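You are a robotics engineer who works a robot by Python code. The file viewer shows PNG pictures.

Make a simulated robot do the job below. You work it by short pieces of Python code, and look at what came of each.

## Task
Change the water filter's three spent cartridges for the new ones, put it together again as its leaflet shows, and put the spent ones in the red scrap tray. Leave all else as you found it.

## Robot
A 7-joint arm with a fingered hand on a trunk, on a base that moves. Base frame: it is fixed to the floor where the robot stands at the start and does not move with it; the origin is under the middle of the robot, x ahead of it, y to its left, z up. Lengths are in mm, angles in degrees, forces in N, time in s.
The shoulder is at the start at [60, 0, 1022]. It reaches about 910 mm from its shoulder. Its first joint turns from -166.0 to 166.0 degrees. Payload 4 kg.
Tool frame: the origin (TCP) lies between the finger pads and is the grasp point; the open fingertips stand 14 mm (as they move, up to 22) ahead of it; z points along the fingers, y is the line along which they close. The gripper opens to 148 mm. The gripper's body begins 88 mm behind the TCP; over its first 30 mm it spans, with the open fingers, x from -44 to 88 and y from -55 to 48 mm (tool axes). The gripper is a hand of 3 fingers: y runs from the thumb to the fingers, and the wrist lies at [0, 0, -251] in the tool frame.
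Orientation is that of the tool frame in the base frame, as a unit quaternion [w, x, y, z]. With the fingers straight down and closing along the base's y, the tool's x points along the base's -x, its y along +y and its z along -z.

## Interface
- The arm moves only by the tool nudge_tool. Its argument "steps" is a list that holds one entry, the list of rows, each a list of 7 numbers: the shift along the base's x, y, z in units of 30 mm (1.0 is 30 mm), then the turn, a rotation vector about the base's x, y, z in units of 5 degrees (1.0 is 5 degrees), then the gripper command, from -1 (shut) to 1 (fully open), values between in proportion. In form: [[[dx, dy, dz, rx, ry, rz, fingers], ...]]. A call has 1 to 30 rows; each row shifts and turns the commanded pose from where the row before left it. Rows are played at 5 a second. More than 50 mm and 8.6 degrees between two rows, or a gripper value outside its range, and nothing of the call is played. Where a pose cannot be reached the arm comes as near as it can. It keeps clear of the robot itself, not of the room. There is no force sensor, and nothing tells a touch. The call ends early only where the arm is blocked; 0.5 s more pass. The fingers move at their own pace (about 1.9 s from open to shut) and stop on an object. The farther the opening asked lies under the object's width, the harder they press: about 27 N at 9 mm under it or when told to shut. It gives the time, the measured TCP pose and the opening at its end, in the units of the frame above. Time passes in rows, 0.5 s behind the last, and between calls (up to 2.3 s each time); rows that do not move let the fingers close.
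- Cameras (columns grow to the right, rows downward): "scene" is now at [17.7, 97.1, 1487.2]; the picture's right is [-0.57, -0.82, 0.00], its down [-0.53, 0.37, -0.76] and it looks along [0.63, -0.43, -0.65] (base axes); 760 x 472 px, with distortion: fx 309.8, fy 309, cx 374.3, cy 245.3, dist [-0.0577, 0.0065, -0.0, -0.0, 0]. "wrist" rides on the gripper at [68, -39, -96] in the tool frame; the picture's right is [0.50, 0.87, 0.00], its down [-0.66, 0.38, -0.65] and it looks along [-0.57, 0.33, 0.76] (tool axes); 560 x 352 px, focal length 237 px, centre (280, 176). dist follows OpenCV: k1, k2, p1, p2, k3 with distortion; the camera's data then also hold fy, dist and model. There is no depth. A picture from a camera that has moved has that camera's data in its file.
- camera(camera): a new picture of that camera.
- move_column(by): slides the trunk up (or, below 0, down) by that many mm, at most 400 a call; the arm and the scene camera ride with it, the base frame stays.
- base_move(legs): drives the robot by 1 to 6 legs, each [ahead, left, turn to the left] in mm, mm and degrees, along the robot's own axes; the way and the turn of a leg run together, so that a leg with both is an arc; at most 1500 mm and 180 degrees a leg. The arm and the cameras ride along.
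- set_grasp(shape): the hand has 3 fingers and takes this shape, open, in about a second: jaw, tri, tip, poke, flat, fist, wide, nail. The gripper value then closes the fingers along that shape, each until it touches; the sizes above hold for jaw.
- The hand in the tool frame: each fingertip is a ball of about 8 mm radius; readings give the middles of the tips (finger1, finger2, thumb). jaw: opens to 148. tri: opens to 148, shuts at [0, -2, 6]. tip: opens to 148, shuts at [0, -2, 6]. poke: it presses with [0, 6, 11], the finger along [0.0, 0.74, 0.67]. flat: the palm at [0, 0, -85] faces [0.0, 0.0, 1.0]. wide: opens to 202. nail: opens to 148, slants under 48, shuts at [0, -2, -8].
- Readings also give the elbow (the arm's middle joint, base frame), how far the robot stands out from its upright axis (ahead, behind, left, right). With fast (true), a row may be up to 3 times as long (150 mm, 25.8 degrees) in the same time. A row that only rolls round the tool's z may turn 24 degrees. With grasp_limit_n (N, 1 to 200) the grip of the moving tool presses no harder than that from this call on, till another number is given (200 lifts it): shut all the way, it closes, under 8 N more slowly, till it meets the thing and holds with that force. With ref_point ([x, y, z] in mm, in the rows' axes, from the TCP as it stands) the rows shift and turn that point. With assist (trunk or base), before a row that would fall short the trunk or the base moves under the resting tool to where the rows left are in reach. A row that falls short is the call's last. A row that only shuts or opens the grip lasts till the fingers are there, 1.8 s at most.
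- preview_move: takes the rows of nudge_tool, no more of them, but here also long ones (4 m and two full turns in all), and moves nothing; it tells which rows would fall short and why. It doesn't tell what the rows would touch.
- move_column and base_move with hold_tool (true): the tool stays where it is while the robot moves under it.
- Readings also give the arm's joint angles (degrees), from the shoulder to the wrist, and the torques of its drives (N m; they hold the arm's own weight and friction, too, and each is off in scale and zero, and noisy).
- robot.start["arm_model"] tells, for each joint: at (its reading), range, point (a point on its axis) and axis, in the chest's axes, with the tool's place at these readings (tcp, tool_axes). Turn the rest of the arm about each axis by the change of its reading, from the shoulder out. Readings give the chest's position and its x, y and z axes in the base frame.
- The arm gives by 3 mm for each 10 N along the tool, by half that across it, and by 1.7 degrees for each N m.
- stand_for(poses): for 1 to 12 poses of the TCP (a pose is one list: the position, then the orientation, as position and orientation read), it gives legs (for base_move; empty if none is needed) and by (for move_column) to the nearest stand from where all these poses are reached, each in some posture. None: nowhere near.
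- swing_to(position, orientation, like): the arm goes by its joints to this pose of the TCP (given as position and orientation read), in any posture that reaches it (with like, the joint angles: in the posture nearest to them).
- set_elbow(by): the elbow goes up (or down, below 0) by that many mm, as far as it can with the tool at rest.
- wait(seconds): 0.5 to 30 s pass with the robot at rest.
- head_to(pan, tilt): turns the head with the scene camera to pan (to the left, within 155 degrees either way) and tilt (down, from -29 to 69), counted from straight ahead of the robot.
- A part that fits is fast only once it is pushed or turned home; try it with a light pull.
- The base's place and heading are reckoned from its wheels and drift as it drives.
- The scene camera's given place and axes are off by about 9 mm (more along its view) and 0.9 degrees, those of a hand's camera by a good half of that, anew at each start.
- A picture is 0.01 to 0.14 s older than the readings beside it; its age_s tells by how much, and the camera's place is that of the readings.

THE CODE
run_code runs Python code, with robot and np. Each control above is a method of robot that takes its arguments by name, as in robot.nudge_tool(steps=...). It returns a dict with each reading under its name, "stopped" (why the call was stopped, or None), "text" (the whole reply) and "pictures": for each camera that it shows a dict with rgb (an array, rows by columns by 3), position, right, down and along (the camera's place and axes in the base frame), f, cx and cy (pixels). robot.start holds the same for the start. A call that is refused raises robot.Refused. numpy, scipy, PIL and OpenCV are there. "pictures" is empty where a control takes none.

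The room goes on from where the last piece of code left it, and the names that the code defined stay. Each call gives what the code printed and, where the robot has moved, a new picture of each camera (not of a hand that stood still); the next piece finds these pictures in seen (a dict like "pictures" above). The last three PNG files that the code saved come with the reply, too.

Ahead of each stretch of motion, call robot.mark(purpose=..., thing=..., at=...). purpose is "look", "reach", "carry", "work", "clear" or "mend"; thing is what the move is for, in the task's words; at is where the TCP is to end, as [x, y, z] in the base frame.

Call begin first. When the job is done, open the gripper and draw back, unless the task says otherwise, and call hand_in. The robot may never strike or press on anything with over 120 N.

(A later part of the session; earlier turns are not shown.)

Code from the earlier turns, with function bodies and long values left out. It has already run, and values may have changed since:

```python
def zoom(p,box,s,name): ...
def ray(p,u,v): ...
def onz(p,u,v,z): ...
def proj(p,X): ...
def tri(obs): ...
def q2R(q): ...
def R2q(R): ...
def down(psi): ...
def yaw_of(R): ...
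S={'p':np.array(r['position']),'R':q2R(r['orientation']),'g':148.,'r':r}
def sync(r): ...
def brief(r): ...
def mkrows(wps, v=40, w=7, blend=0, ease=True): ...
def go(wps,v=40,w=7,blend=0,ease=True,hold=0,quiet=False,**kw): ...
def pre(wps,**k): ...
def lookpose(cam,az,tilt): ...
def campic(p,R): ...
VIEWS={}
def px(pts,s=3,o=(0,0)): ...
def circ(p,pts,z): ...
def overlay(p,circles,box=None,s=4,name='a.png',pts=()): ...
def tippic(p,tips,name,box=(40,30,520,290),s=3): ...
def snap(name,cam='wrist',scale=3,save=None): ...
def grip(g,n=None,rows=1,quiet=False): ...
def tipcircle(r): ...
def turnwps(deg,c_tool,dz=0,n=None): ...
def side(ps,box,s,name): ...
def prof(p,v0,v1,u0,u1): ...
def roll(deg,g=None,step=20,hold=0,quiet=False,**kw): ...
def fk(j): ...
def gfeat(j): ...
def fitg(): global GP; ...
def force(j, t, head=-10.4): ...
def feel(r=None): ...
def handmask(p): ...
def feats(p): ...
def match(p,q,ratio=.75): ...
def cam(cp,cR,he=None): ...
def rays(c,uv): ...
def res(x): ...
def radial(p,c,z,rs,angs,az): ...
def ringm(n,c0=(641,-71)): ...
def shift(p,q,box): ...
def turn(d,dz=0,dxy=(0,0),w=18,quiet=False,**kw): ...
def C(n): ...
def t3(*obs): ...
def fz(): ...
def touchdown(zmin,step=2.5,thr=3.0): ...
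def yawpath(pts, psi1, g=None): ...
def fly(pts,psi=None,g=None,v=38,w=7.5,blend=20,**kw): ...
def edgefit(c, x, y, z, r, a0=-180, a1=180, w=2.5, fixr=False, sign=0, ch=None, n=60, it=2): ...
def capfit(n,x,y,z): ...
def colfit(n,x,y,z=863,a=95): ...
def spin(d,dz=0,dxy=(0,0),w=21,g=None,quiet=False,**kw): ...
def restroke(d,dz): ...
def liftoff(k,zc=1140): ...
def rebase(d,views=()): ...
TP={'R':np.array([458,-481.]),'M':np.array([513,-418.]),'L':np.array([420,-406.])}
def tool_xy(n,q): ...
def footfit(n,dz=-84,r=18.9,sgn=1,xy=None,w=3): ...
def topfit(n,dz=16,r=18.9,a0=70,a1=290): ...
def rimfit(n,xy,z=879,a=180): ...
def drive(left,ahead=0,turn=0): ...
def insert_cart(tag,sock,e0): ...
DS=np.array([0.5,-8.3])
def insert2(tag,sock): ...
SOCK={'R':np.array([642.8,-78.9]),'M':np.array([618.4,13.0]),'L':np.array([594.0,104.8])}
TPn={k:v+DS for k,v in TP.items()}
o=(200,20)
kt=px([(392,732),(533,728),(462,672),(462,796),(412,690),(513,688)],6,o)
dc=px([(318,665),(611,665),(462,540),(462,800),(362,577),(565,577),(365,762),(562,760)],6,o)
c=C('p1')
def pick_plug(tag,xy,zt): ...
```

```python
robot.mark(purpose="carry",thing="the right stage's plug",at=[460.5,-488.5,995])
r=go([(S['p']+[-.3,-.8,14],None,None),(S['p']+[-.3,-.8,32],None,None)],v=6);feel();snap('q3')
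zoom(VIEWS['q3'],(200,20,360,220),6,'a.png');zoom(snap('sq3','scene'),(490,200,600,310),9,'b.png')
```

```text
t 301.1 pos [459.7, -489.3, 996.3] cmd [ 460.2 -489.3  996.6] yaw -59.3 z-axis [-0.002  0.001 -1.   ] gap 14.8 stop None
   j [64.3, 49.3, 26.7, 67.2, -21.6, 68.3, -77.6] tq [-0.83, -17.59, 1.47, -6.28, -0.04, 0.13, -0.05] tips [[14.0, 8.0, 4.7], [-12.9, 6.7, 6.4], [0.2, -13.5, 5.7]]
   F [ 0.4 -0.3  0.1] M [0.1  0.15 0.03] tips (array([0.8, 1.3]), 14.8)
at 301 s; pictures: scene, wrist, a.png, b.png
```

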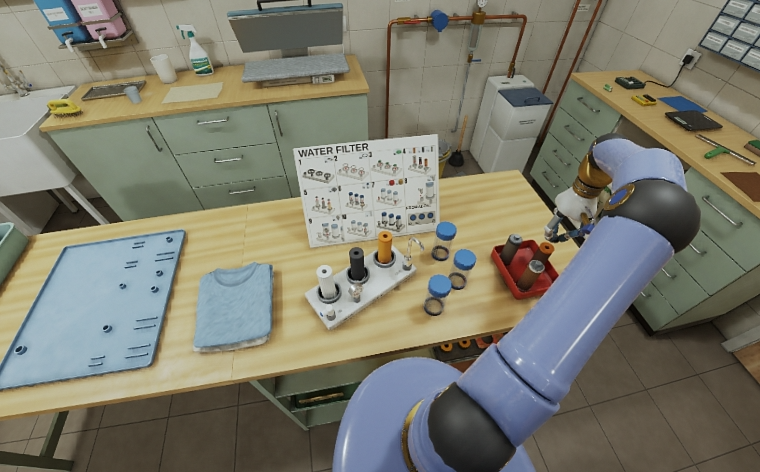

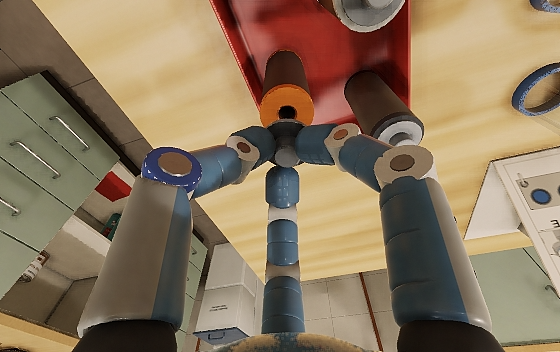

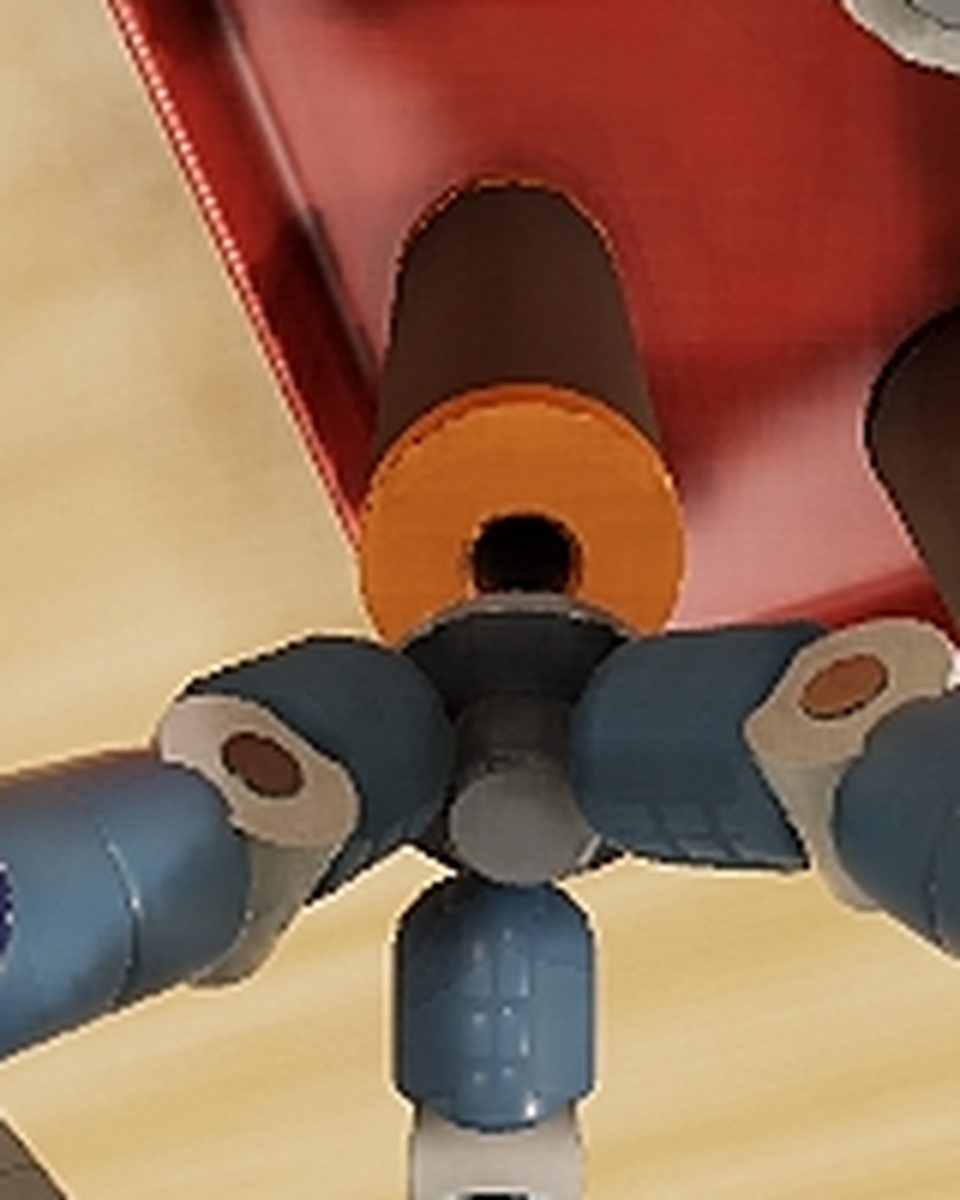

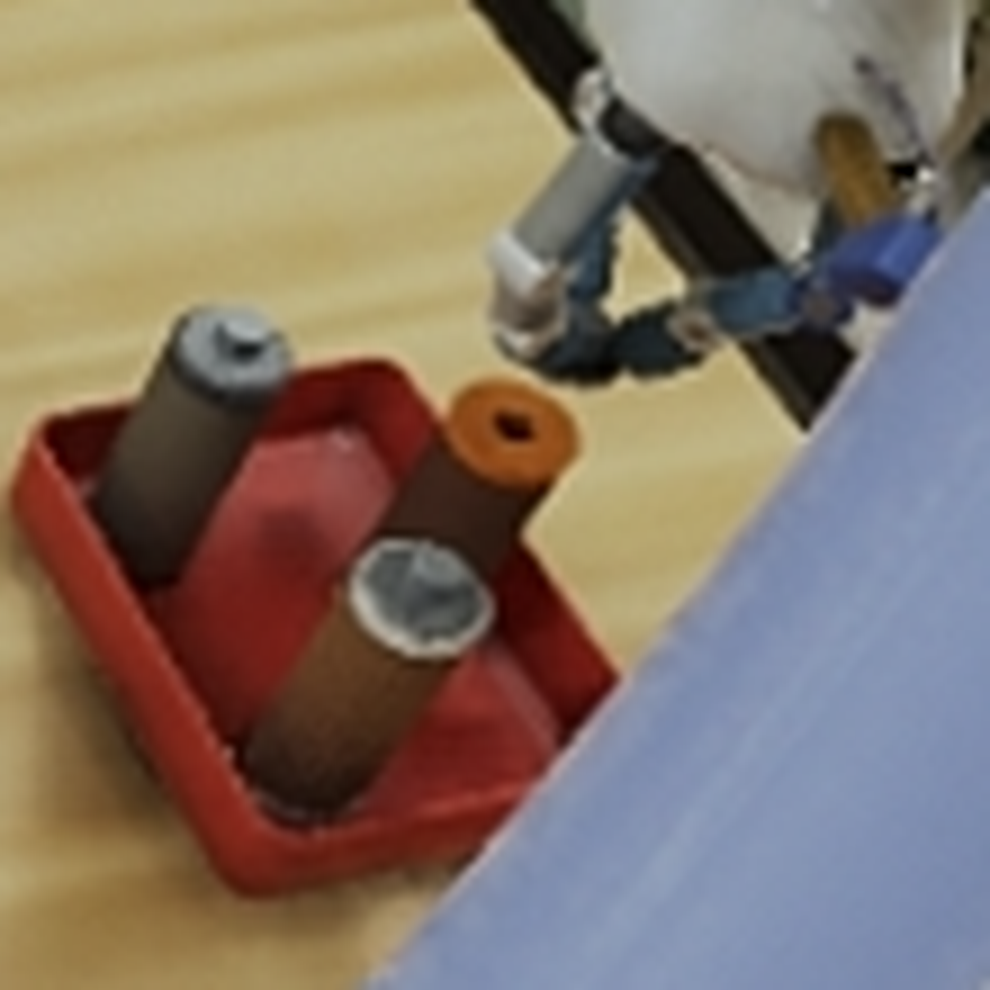

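```python
robot.mark(purpose="carry",thing="the right stage's plug",at=[*SOCK['R'],989])
r=fly([[480,-450,1025],[640,-200,1042],[650,-110,1040],[643.2,-80,1024]],psi=-18,v=34,blend=16);feel()
snap('q4');zoom(VIEWS['q4'],(200,20,360,220),6,'a.png')
def cartrim(n,xy,z=967): return edgefit(C(n),*xy,z,19,-100,100,w=3.5,n=70)
print(cartrim('q4',SOCK['R'],964),colfit('q4',*SOCK['R'],868))
```

```text
t 305.2 pos [642.3, -78.6, 1027.0] cmd [ 643.2  -80.  1024. ] yaw -17.2 z-axis [ 0.002 -0.002 -1.   ] gap 14.8 stop None
   j [31.8, 35.6, 43.6, 93.3, -27.1, 62.0, -62.5] tq [-0.67, -13.97, 2.15, -5.93, 0.04, 0.16, -0.01] tips [[14.0, 8.0, 4.7], [-12.9, 6.7, 6.4], [0.0, -13.5, 5.4]]
   F [0.1 0.2 0.3] M [ 0.    0.15 -0.01] tips (array([0.8, 1.3]), 14.8)
(array([643.98, -79.61, 964.  ,  19.43]), 0.12) (array([642.8 , -79.56, 868.  ,  33.49]), 0.2)
at 305 s; pictures: scene, wrist, a.png
```

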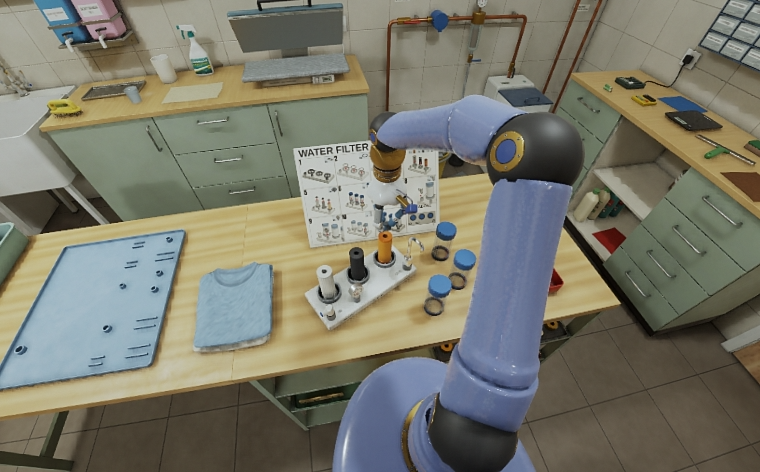

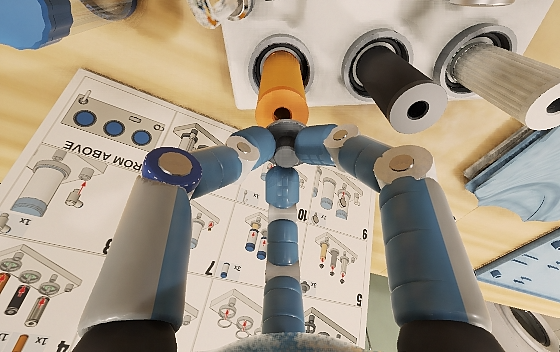

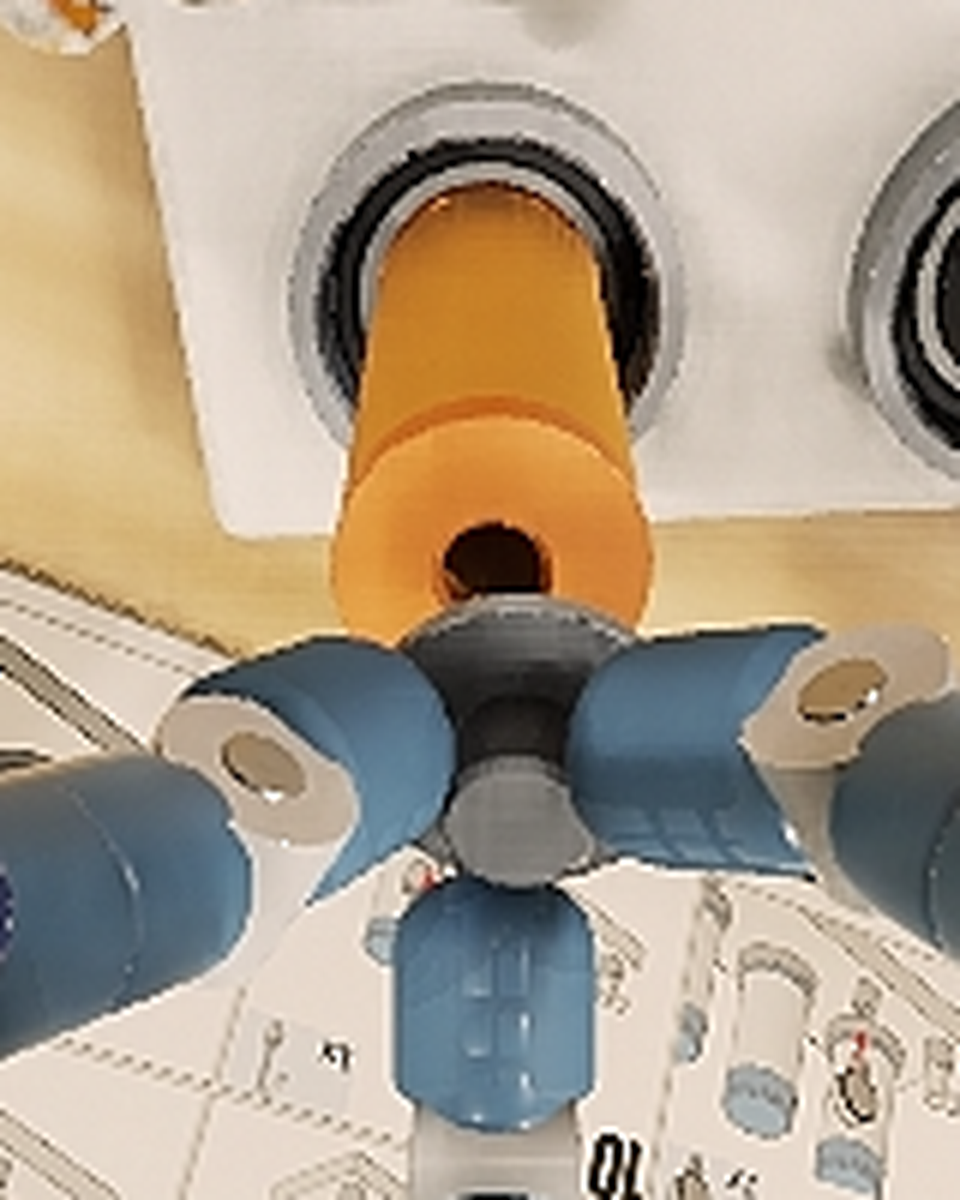

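```python
c=C('q4');o=(200,20);z0=S['p'][2]
kt=px([(447,825),(522,888),(520,766),(468,783),(470,868),(573,870)],6,o)
dl=px([(517,594),(410,636),(630,634),(460,603),(578,603)],6,o)
for dz in (-5,-7,-9): q=circ(c,kt,z0+dz)[0];print('knob',dz,q,tool_xy('q4',q))
for dz in (-18,-20,-22): q,e=edgefit(c,*S['p'][:2]+[0.5,2],z0+dz,15.9,-45,45,w=3,fixr=True,ch=[1,0,-1]);print('disc',dz,q,e,tool_xy('q4',q))
ct=px([(332,565),(653,560),(492,417),(378,460),(607,458)],6,o);hl=px([(435,570),(553,568),(494,518),(452,533),(536,533)],6,o)
for z in (965,967,969): print(z,circ(c,ct,z),circ(c,hl,z))
for n,kt_ in (('p2',[(279,810),(437,810),(357,750),(357,870)]),('p4',[(272,795),(432,795),(352,733),(352,852)])):
    cc=C(n);print(n,[(dz,tool_xy(n,circ(cc,px(kt_,6,(220,30)),VIEWS[n]['cp'][2]+dz)[0]),circ(cc,px(kt_,6,(220,30)),VIEWS[n]['cp'][2]+dz)[0][2]) for dz in (-3,-5,-7)])
```

```text
knob -5 [640.3 -78.2   6.8] [3.3 0.8]
knob -7 [641.7 -77.8   6.9] [2.1 1.6]
knob -9 [643.2 -77.4   7. ] [0.8 2.5]
disc -18 [ 640.05  -78.18 1006.     15.9 ] 0.13 [3.6 0.8]
disc -20 [ 641.01  -77.89 1004.     15.9 ] 0.08 [2.7 1.3]
disc -22 [ 641.97  -77.6  1002.     15.9 ] 0.1 [1.9 1.9]
965 (array([643.3, -79.6,  19.1]), np.float64(0.1)) (array([643.1, -79.5,   7.1]), np.float64(0.1))
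967 (array([642.4, -79.9,  18.9]), np.float64(0.1)) (array([642.1, -79.7,   7. ]), np.float64(0.1))
969 (array([641.4, -80.1,  18.7]), np.float64(0.1)) (array([641.1, -80. ,   6.9]), np.float64(0.1))
p2 [(-3, array([-1.7, -0.9]), np.float64(7.0)), (-5, array([-3.1, -0.1]), np.float64(7.1)), (-7, array([-4.4,  0.7]), np.float64(7.3))]
p4 [(-3, array([-0.2, -2.3]), np.float64(6.9)), (-5, array([-1.6, -1.6]), np.float64(7.0)), (-7, array([-2.9, -0.8]), np.float64(7.2))]
at 305 s; pictures: none, as the robot has not moved
```

```python
f0=fz();t=S['p'][:2]+[0.9,-2.0]
r=go([([*t,1008],None,None),([*t,996],None,None)],v=6);f,m=feel();snap('q5')
if f[2]>f0[2]-2.5:
    r=go([([*t,988.5],None,None)],v=3,ease=False);f,m=feel()
    if f[2]>f0[2]-2.5: print(touchdown(983,step=1.5,thr=1.8))
snap('q6');side([VIEWS['p3'],VIEWS['q5'],VIEWS['q6']],(230,40,335,215),5,'a.png')
```

```text
t 306.9 pos [642.9, -80.6, 994.7] cmd [644.1 -82.  996. ] yaw -17.2 z-axis [ 0.002 -0.002 -1.   ] gap 14.8 stop None
   j [30.8, 38.2, 41.8, 94.7, -29.0, 58.3, -61.4] tq [-0.38, -14.35, 2.11, -5.09, -0.04, 0.07, 0.03] tips [[12.3, 8.5, 4.1], [-12.9, 6.7, 6.4], [-0.4, -13.5, 5.7]]
   F [-0.6  0.3 -1. ] M [-0.1  -0.11 -0.05] tips (array([0.2, 0.8]), 14.3)
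t 307.8 pos [643.6, -81.2, 989.0] cmd [644.1 -82.  988.5] yaw -17.2 z-axis [ 0.004 -0.003 -1.   ] gap 14.8 stop None
   j [30.5, 38.8, 41.3, 94.7, -29.4, 57.6, -61.2] tq [-1.03, -13.09, 1.73, -4.23, -0.05, -0.01, 0.03] tips [[13.3, 7.8, 4.0], [-12.9, 6.7, 6.4], [-0.4, -13.5, 5.7]]
   F [-0.1  0.9 -4.5] M [-0.26 -0.06 -0.05] tips (array([0.5, 1. ]), 14.5)
at 308 s; pictures: scene, wrist, a.png
```

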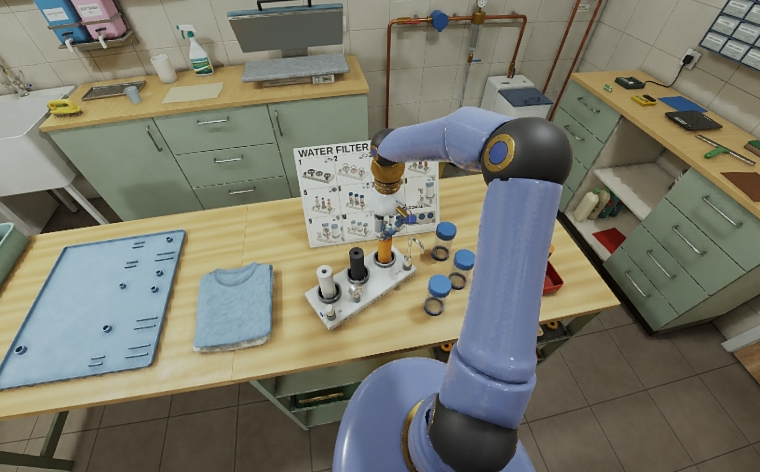

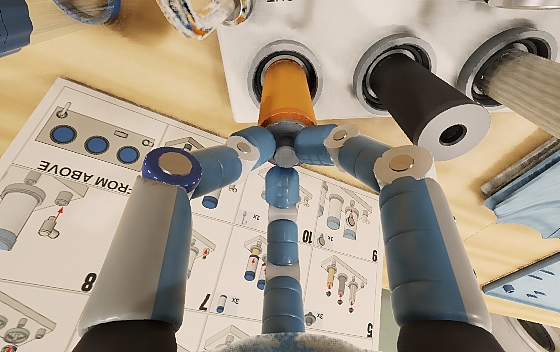

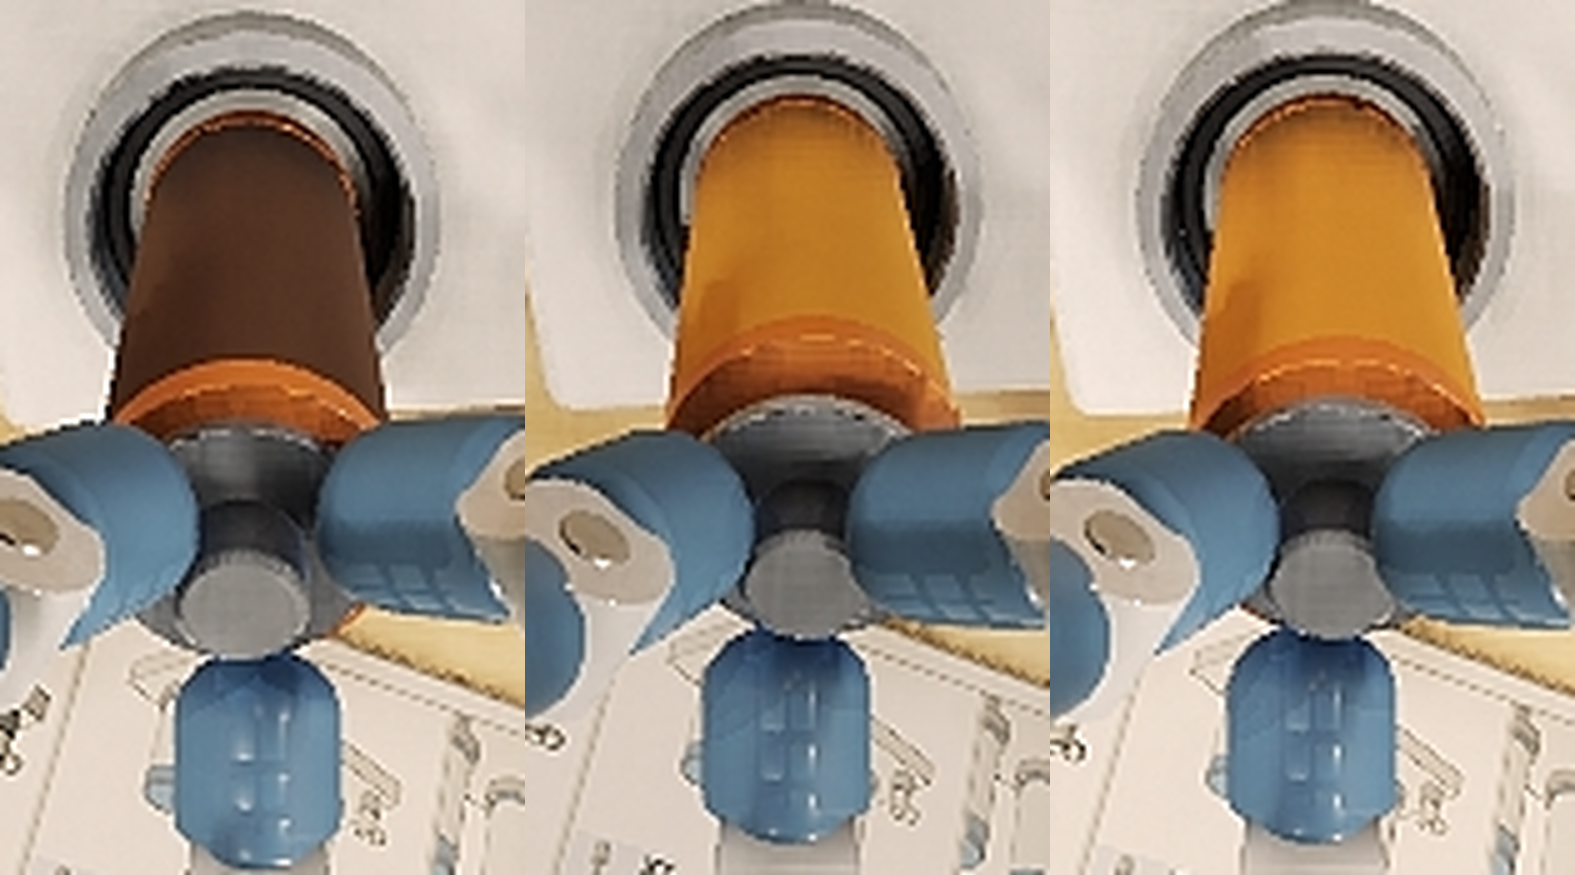

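```python
robot.mark(purpose="clear",thing="the right stage's plug",at=[644,-82,1010])
r=go([(S['p']+[0,0,1.5],None,None)],v=3,ease=False,quiet=True)
r=grip(38,quiet=True);snap('q7')
TPn={k:v+[1.0,-4] for k,v in TPn.items()}
robot.mark(purpose="reach",thing="the middle stage's plug",at=[*TPn['M'],960])
r=fly([[644,-82,1020],[645,-130,1036],[580,-280,1025],[*TPn['M'],1000],[*TPn['M'],976]],psi=-60,g=[38,38,34,32,32],blend=14);feel()
snap('r1');side([VIEWS['p1'],VIEWS['q7'],VIEWS['r1']],(230,40,335,215),5,'a.png')
def plugfit(n,xy,ztop):
    # the rim's lower edge, and the foot, of a standing cartridge
    c=C(n);a=edgefit(c,*xy,ztop-100,18.9,-65,65,w=5,fixr=True);return a
print(plugfit('r1',TPn['M'],938.5))
zoom(VIEWS['r1'],(200,20,360,220),6,'b.png')
```

```text
t 312.5 pos [520.4, -427.1, 976.0] cmd [ 518.5 -426.3  976. ] yaw -59.1 z-axis [-0.004  0.005 -1.   ] gap 32.2 stop None
   j [57.2, 47.8, 27.1, 74.2, -22.1, 63.4, -68.0] tq [-0.74, -17.94, 1.42, -5.83, -0.17, 0.05, 0.03] tips [[21.6, 11.9, 6.1], [-21.1, 11.9, 6.0], [-0.3, -23.8, 5.9]]
   F [-0.1  0.4  0.4] M [-0.22  0.1  -0.05] tips (array([0.3, 0.4]), 24.2)
(array([ 516.63, -423.63,  838.5 ,   18.9 ]), 0.35)
at 312 s; pictures: scene, wrist, a.png, b.png
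```

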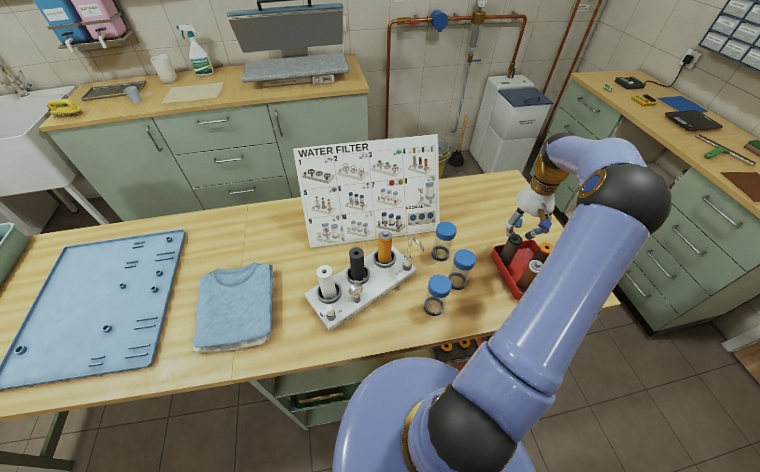

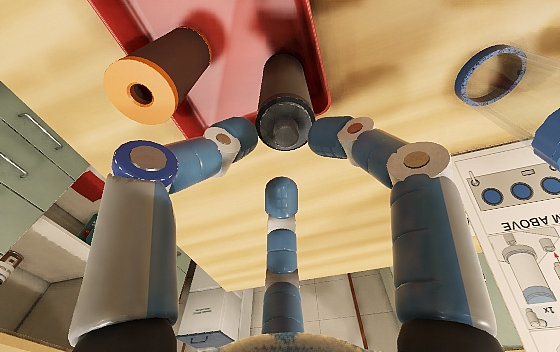

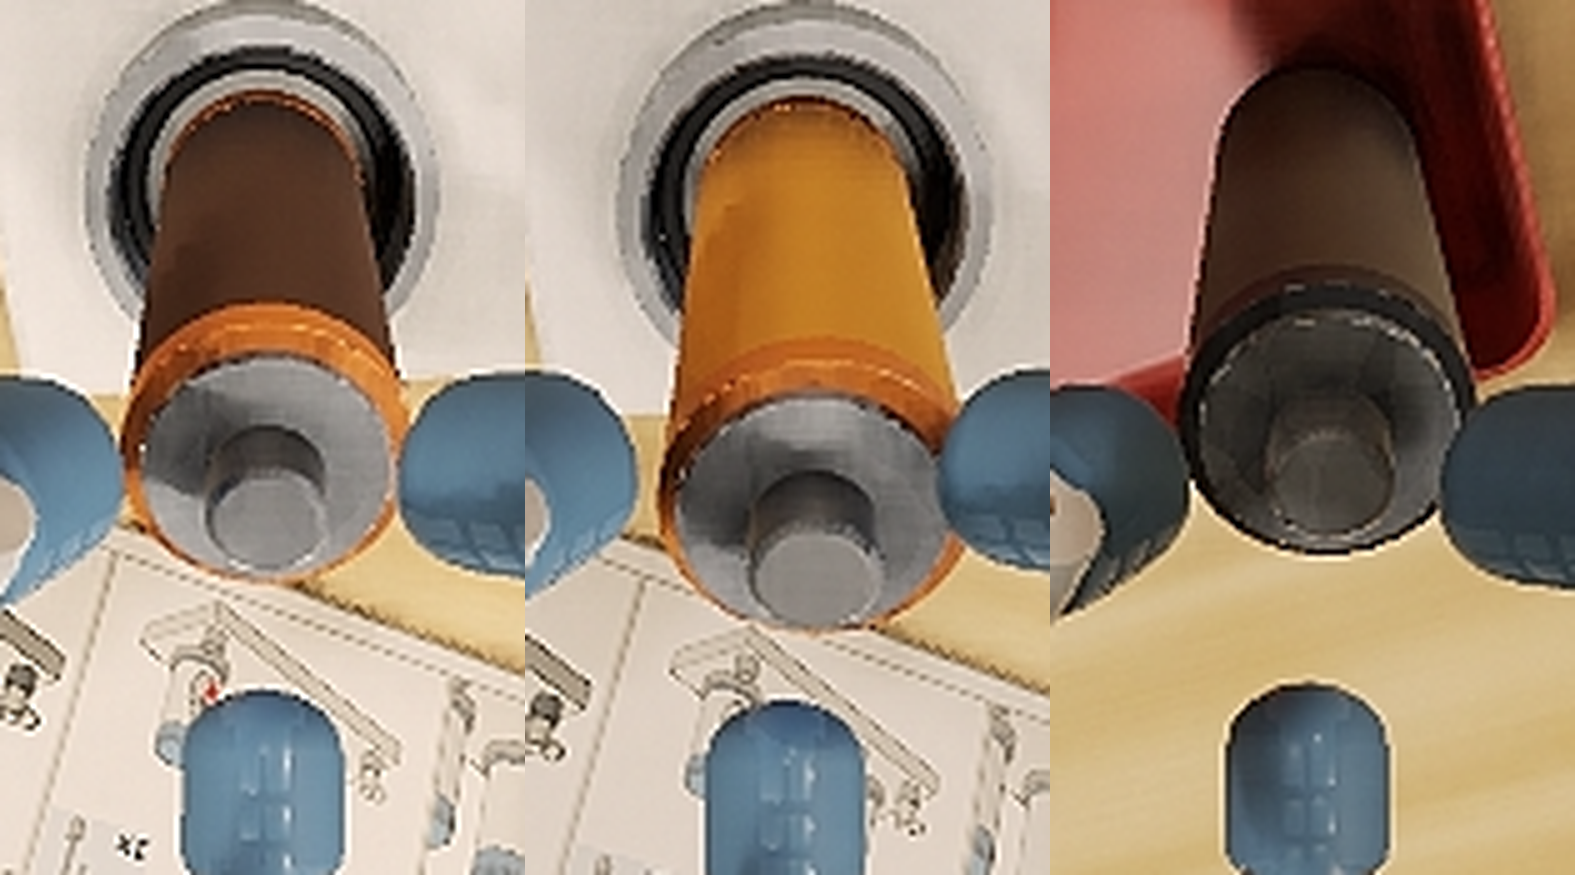

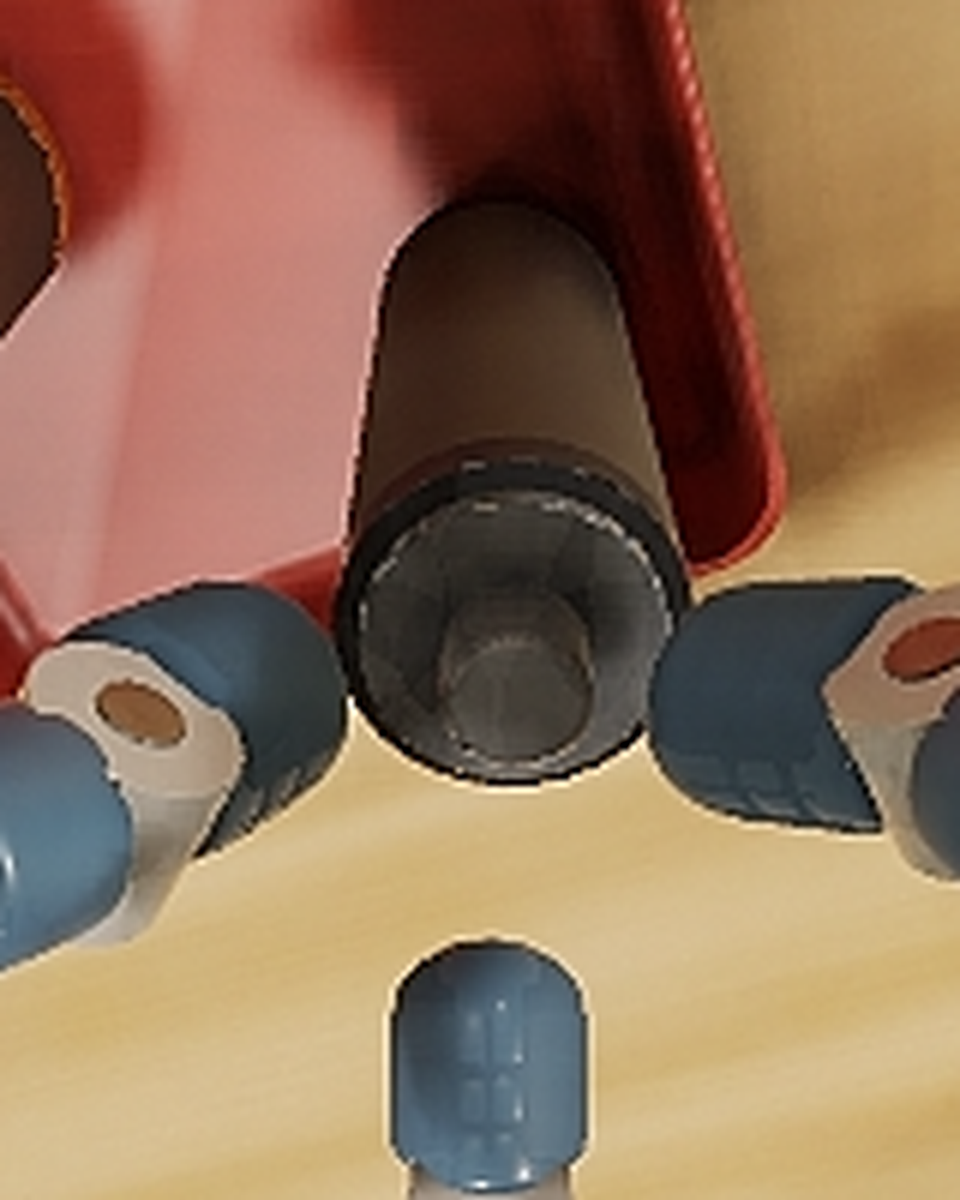

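```python
c=C('r1');o=(200,20)
kt=px([(443,700),(593,697),(517,636),(517,762),(465,655),(570,653),(466,745),(570,743)],6,o)
dc=px([(360,620),(673,618),(513,492),(516,765),(405,530),(625,528),(408,725)],6,o)
ct=px([(335,620),(516,786),(385,733),(620,752),(513,458)],6,o)
for nm,p_,zs in (('cart',ct,(935.5,938.5,941.5)),('disc',dc,(938,941,944)),('knob',kt,(949,952,955))): print(nm,[(z,circ(c,p_,z)[0].tolist()) for z in zs])
for z in (836,839,842): print(z,circ(c,px([(388,268),(430,215),(497,192),(565,212),(612,268)],6,o),z))
```

```text
cart [(935.5, [518.0, -422.8, 19.7]), (938.5, [516.6, -422.1, 19.2]), (941.5, [515.1, -421.4, 18.8])]
disc [(938, [517.0, -422.4, 16.4]), (941, [515.5, -421.7, 16.1]), (944, [514.0, -420.9, 15.7])]
knob [(949, [518.0, -423.1, 7.5]), (952, [516.3, -422.3, 7.3]), (955, [514.6, -421.4, 7.1])]
836 (array([ 517.6, -423. ,   19.7]), np.float64(0.1))
839 (array([ 516.7, -422.6,   19.4]), np.float64(0.1))
842 (array([ 515.8, -422.2,   19.2]), np.float64(0.1))
at 312 s; pictures: none, as the robot has not moved
```

```python
def down_to_plug(tag,xy,zt):
    S['g']=26
    r=go([([*xy,zt+16],None,None),([*xy,zt+8.3],None,None)],v=5);f,m=feel();snap(tag)
    side([VIEWS['q7'],VIEWS[tag]],(230,60,335,215),7,'a.png')
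robot.mark(purpose="reach",thing="the middle stage's plug",at=[516.3,-422.2,960.3])
down_to_plug('r2',(516.3,-422.2),952)
q,e=edgefit(C('r2'),516.3,-422.2,938.5,19,135,225,w=3,fixr=True);print(q,e,tool_xy('r2',q))
```

```text
t 314.1 pos [515.9, -421.8, 962.3] cmd [ 516.3 -422.2  960.3] yaw -59.1 z-axis [-0.002  0.004 -1.   ] gap 24.7 stop None
   j [57.4, 47.9, 26.7, 76.8, -22.5, 60.7, -67.4] tq [-0.56, -17.06, 1.49, -5.88, -0.09, 0.0, 0.02] tips [[18.0, 10.3, 6.3], [-18.1, 11.2, 6.2], [0.0, -21.7, 6.0]]
   F [ 0.3 -0.3 -0.6] M [-0.03  0.1  -0.04] tips (array([-0.3, -0.5]), 21.3)
[ 517.18 -422.83  938.5    19.  ] 0.11 [-1.   0.4]
at 314 s; pictures: scene, wrist, a.png
```

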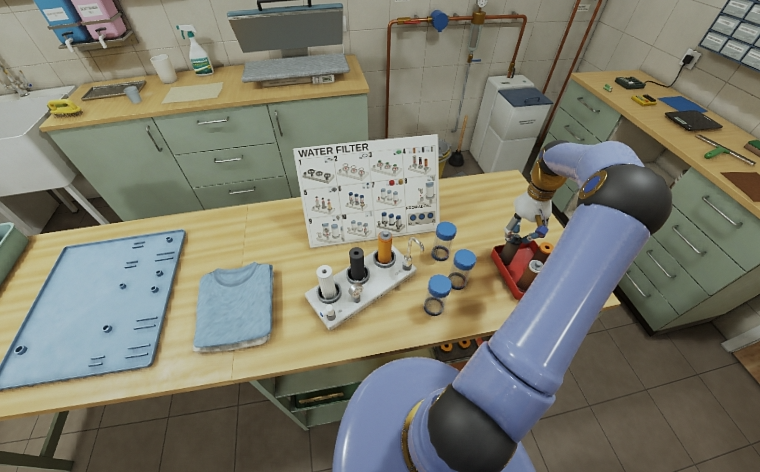

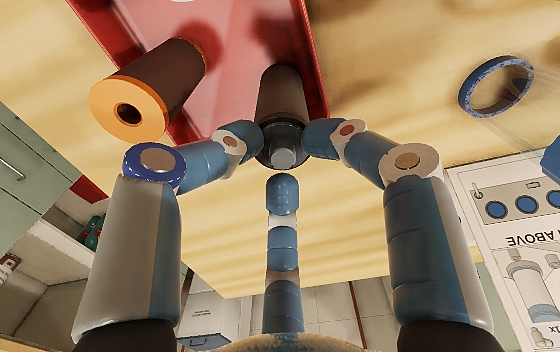

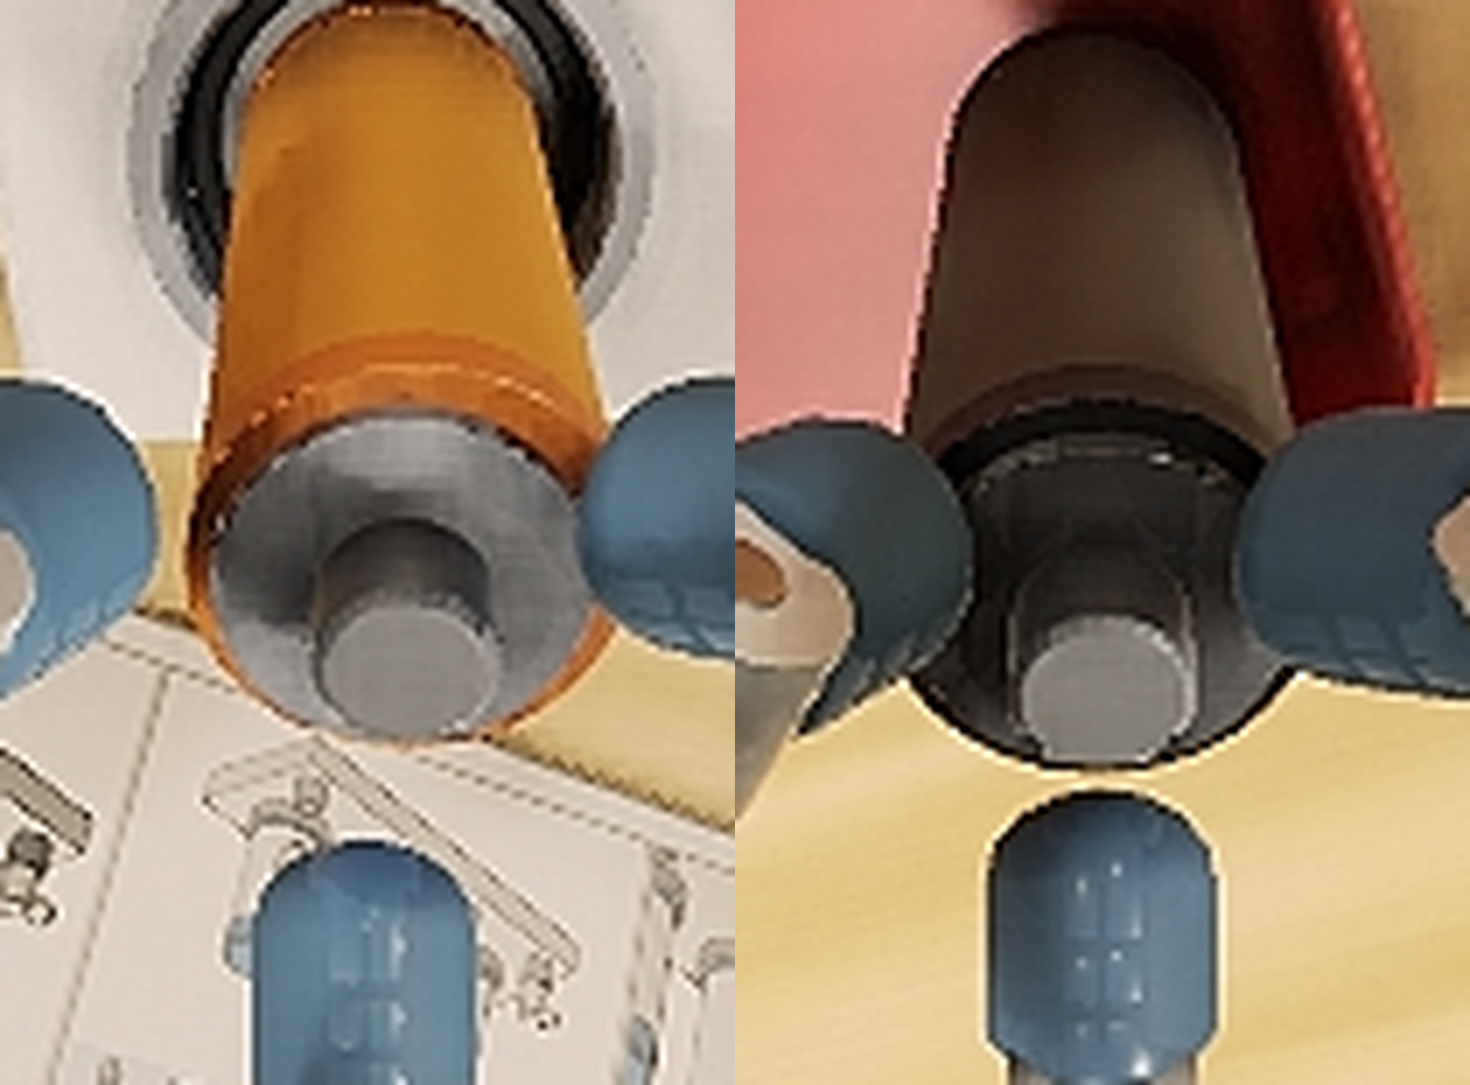

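```python
r=grip(0,9,rows=2);feel();snap('r3')
robot.mark(purpose="carry",thing="the middle stage's plug",at=[*SOCK['M'],989])
r=go([(S['p']+[0,0,34],None,None)],v=6);feel();snap('r4')
side([VIEWS['q3'],VIEWS['r3'],VIEWS['r4']],(230,40,335,215),5,'a.png')
```

```text
t 315.4 pos [515.9, -421.8, 962.2] cmd [ 516.3 -422.2  960.3] yaw -59.1 z-axis [-0.002  0.004 -1.   ] gap 14.4 stop None
   j [57.4, 47.9, 26.7, 76.8, -22.5, 60.7, -67.4] tq [-0.55, -17.4, 1.66, -5.82, -0.04, 0.06, 0.01] tips [[11.5, 7.7, 5.1], [-12.8, 6.4, 4.3], [0.4, -12.0, 5.6]]
   F [0.1 0.2 0.1] M [-0.06  0.05 -0.03] tips (array([-0.3,  1.4]), 13.4)
t 317.3 pos [515.7, -421.8, 994.7] cmd [ 516.3 -422.2  994.3] yaw -59.1 z-axis [-0.002  0.004 -1.   ] gap 14.4 stop None
   j [58.6, 45.7, 29.0, 75.2, -22.5, 65.0, -67.6] tq [-0.42, -16.91, 1.66, -6.26, -0.07, 0.16, -0.01] tips [[11.5, 7.7, 5.1], [-12.8, 6.4, 4.3], [0.4, -12.0, 5.6]]
   F [ 0.1 -0.3  0.4] M [ 0.09  0.13 -0.01] tips (array([-0.3,  1.4]), 13.4)
at 317 s; pictures: scene, wrist, a.png
```

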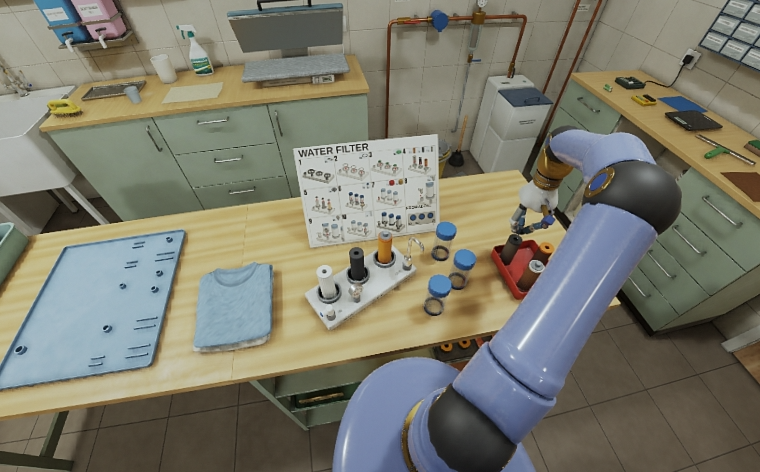

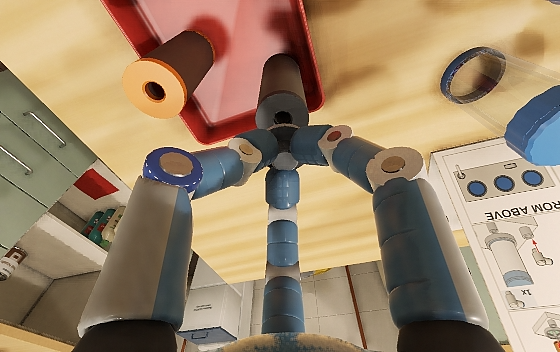

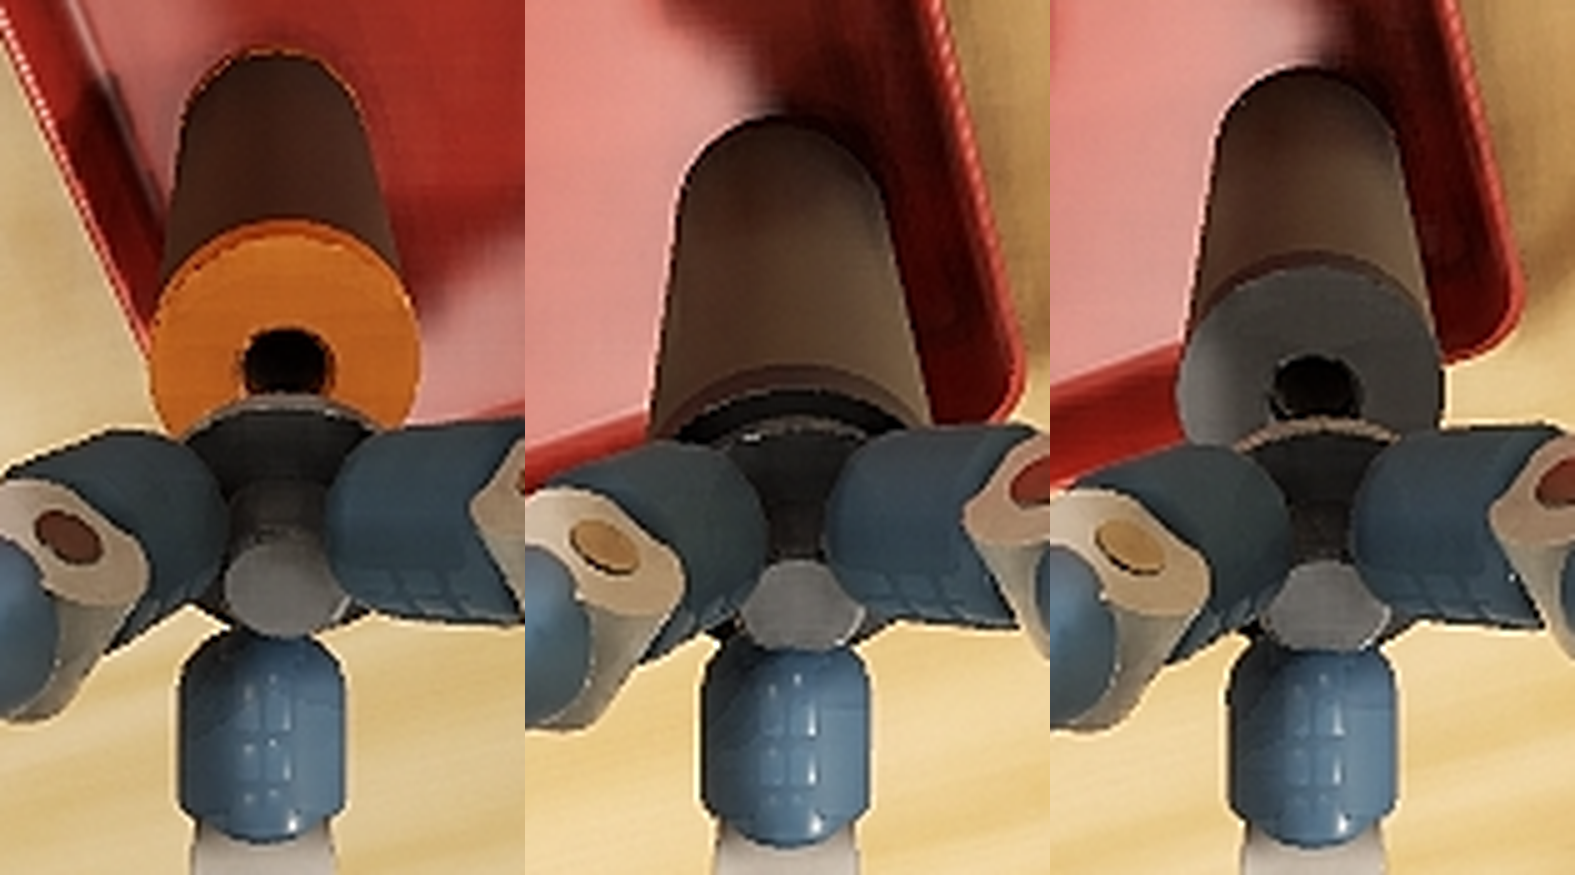

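```python
r=fly([[530,-370,1040],[578,-160,1066],[603,-55,1064],[618.6,11.8,1026]],psi=-18,v=30,blend=16);feel()
snap('r5');zoom(VIEWS['r5'],(200,20,360,220),6,'a.png')
```

```text
t 321.4 pos [617.6, 11.0, 1024.6] cmd [ 618.6   11.8 1026. ] yaw -17.5 z-axis [-0.006  0.003 -1.   ] gap 14.2 stop None
   j [24.5, 31.1, 44.9, 100.6, -25.0, 59.1, -52.0] tq [0.01, -13.02, 2.02, -5.31, -0.03, -0.01, -0.05] tips [[11.5, 7.7, 5.1], [-12.1, 6.6, 3.7], [0.4, -12.0, 5.6]]
   F [-0.8 -0.2 -0.3] M [ 0.08 -0.22  0.03] tips (array([-0. ,  1.2]), 13.2)
at 321 s; pictures: scene, wrist, a.png
```

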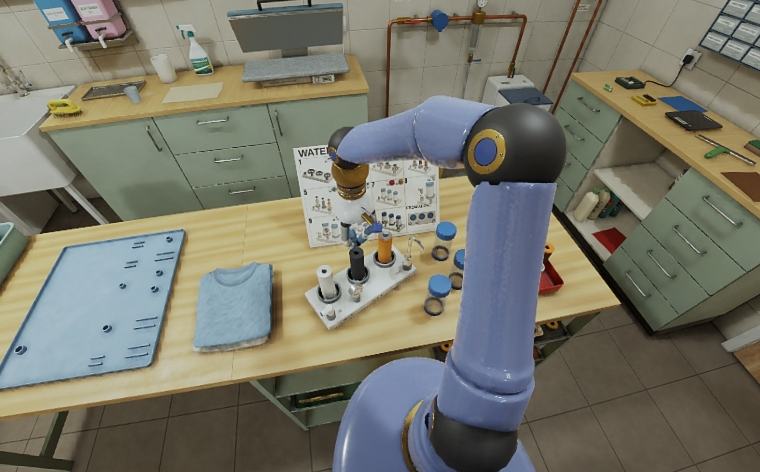

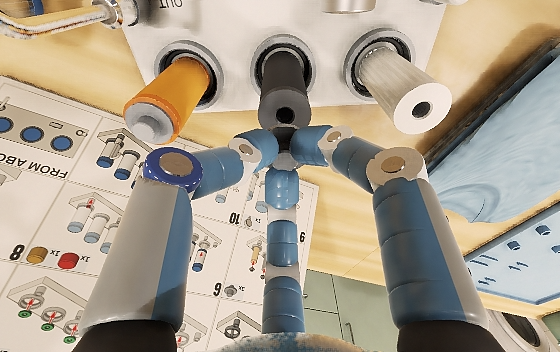

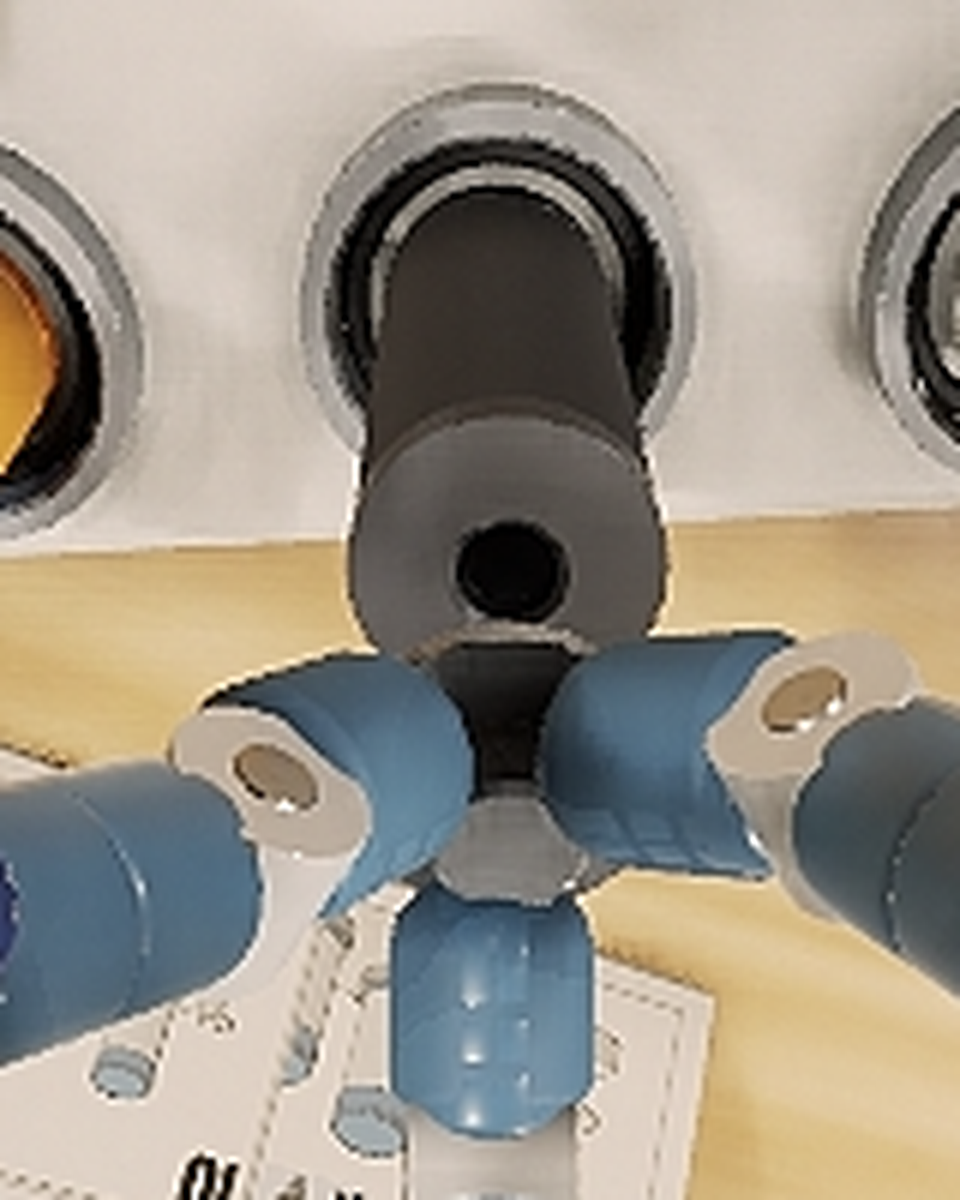

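```python
c=C('r5');o=(200,20);z0=S['p'][2]
kt=px([(438,858),(590,852),(513,790),(455,885),(572,885),(513,905)],6,o)
for dz in (-7,-8.5,-10): q=circ(c,kt,z0+dz)[0];print('knob',dz,q,tool_xy('r5',q))
for dz in (-21,-22.5,-24): q,e=edgefit(c,*S['p'][:2]+[1.2,1.5],z0+dz,15.9,-35,35,w=2.5,fixr=True,ch=[-1,-1,-1]);print('disc',dz,q,e,tool_xy('r5',q))
ct=px([(349,565),(667,560),(508,416),(396,460),(620,458)],6,o);hl=px([(452,572),(571,570),(511,518),(470,533),(553,533)],6,o)
for z in (965,967,969): print(z,circ(c,ct,z),circ(c,hl,z))
print(colfit('r5',*SOCK['M'],868))
```

```text
knob -7 [619.7  13.8   6.9] [-0.4  2.2]
knob -8.5 [620.9  14.1   7. ] [-1.5  2.9]
knob -10 [622.   14.4   7.1] [-2.4  3.5]
disc -21 [ 619.97   13.14 1005.     15.9 ] 0.18 [-0.9  1.7]
disc -22.5 [ 620.74   13.3  1003.5    15.9 ] 0.21 [-1.6  2.1]
disc -24 [ 621.5    13.47 1002.     15.9 ] 0.19 [-2.2  2.5]
965 (array([619.2,  14.2,  19.2]), np.float64(0.0)) (array([619.1,  14.6,   7.2]), np.float64(0.1))
967 (array([618.2,  13.9,  18.9]), np.float64(0.0)) (array([618.1,  14.3,   7.1]), np.float64(0.1))
969 (array([617.2,  13.7,  18.7]), np.float64(0.0)) (array([617.2,  14.1,   7. ]), np.float64(0.1))
(array([618.63,  14.18, 868.  ,  33.77]), 0.24)
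at 321 s; pictures: none, as the robot has not moved
```

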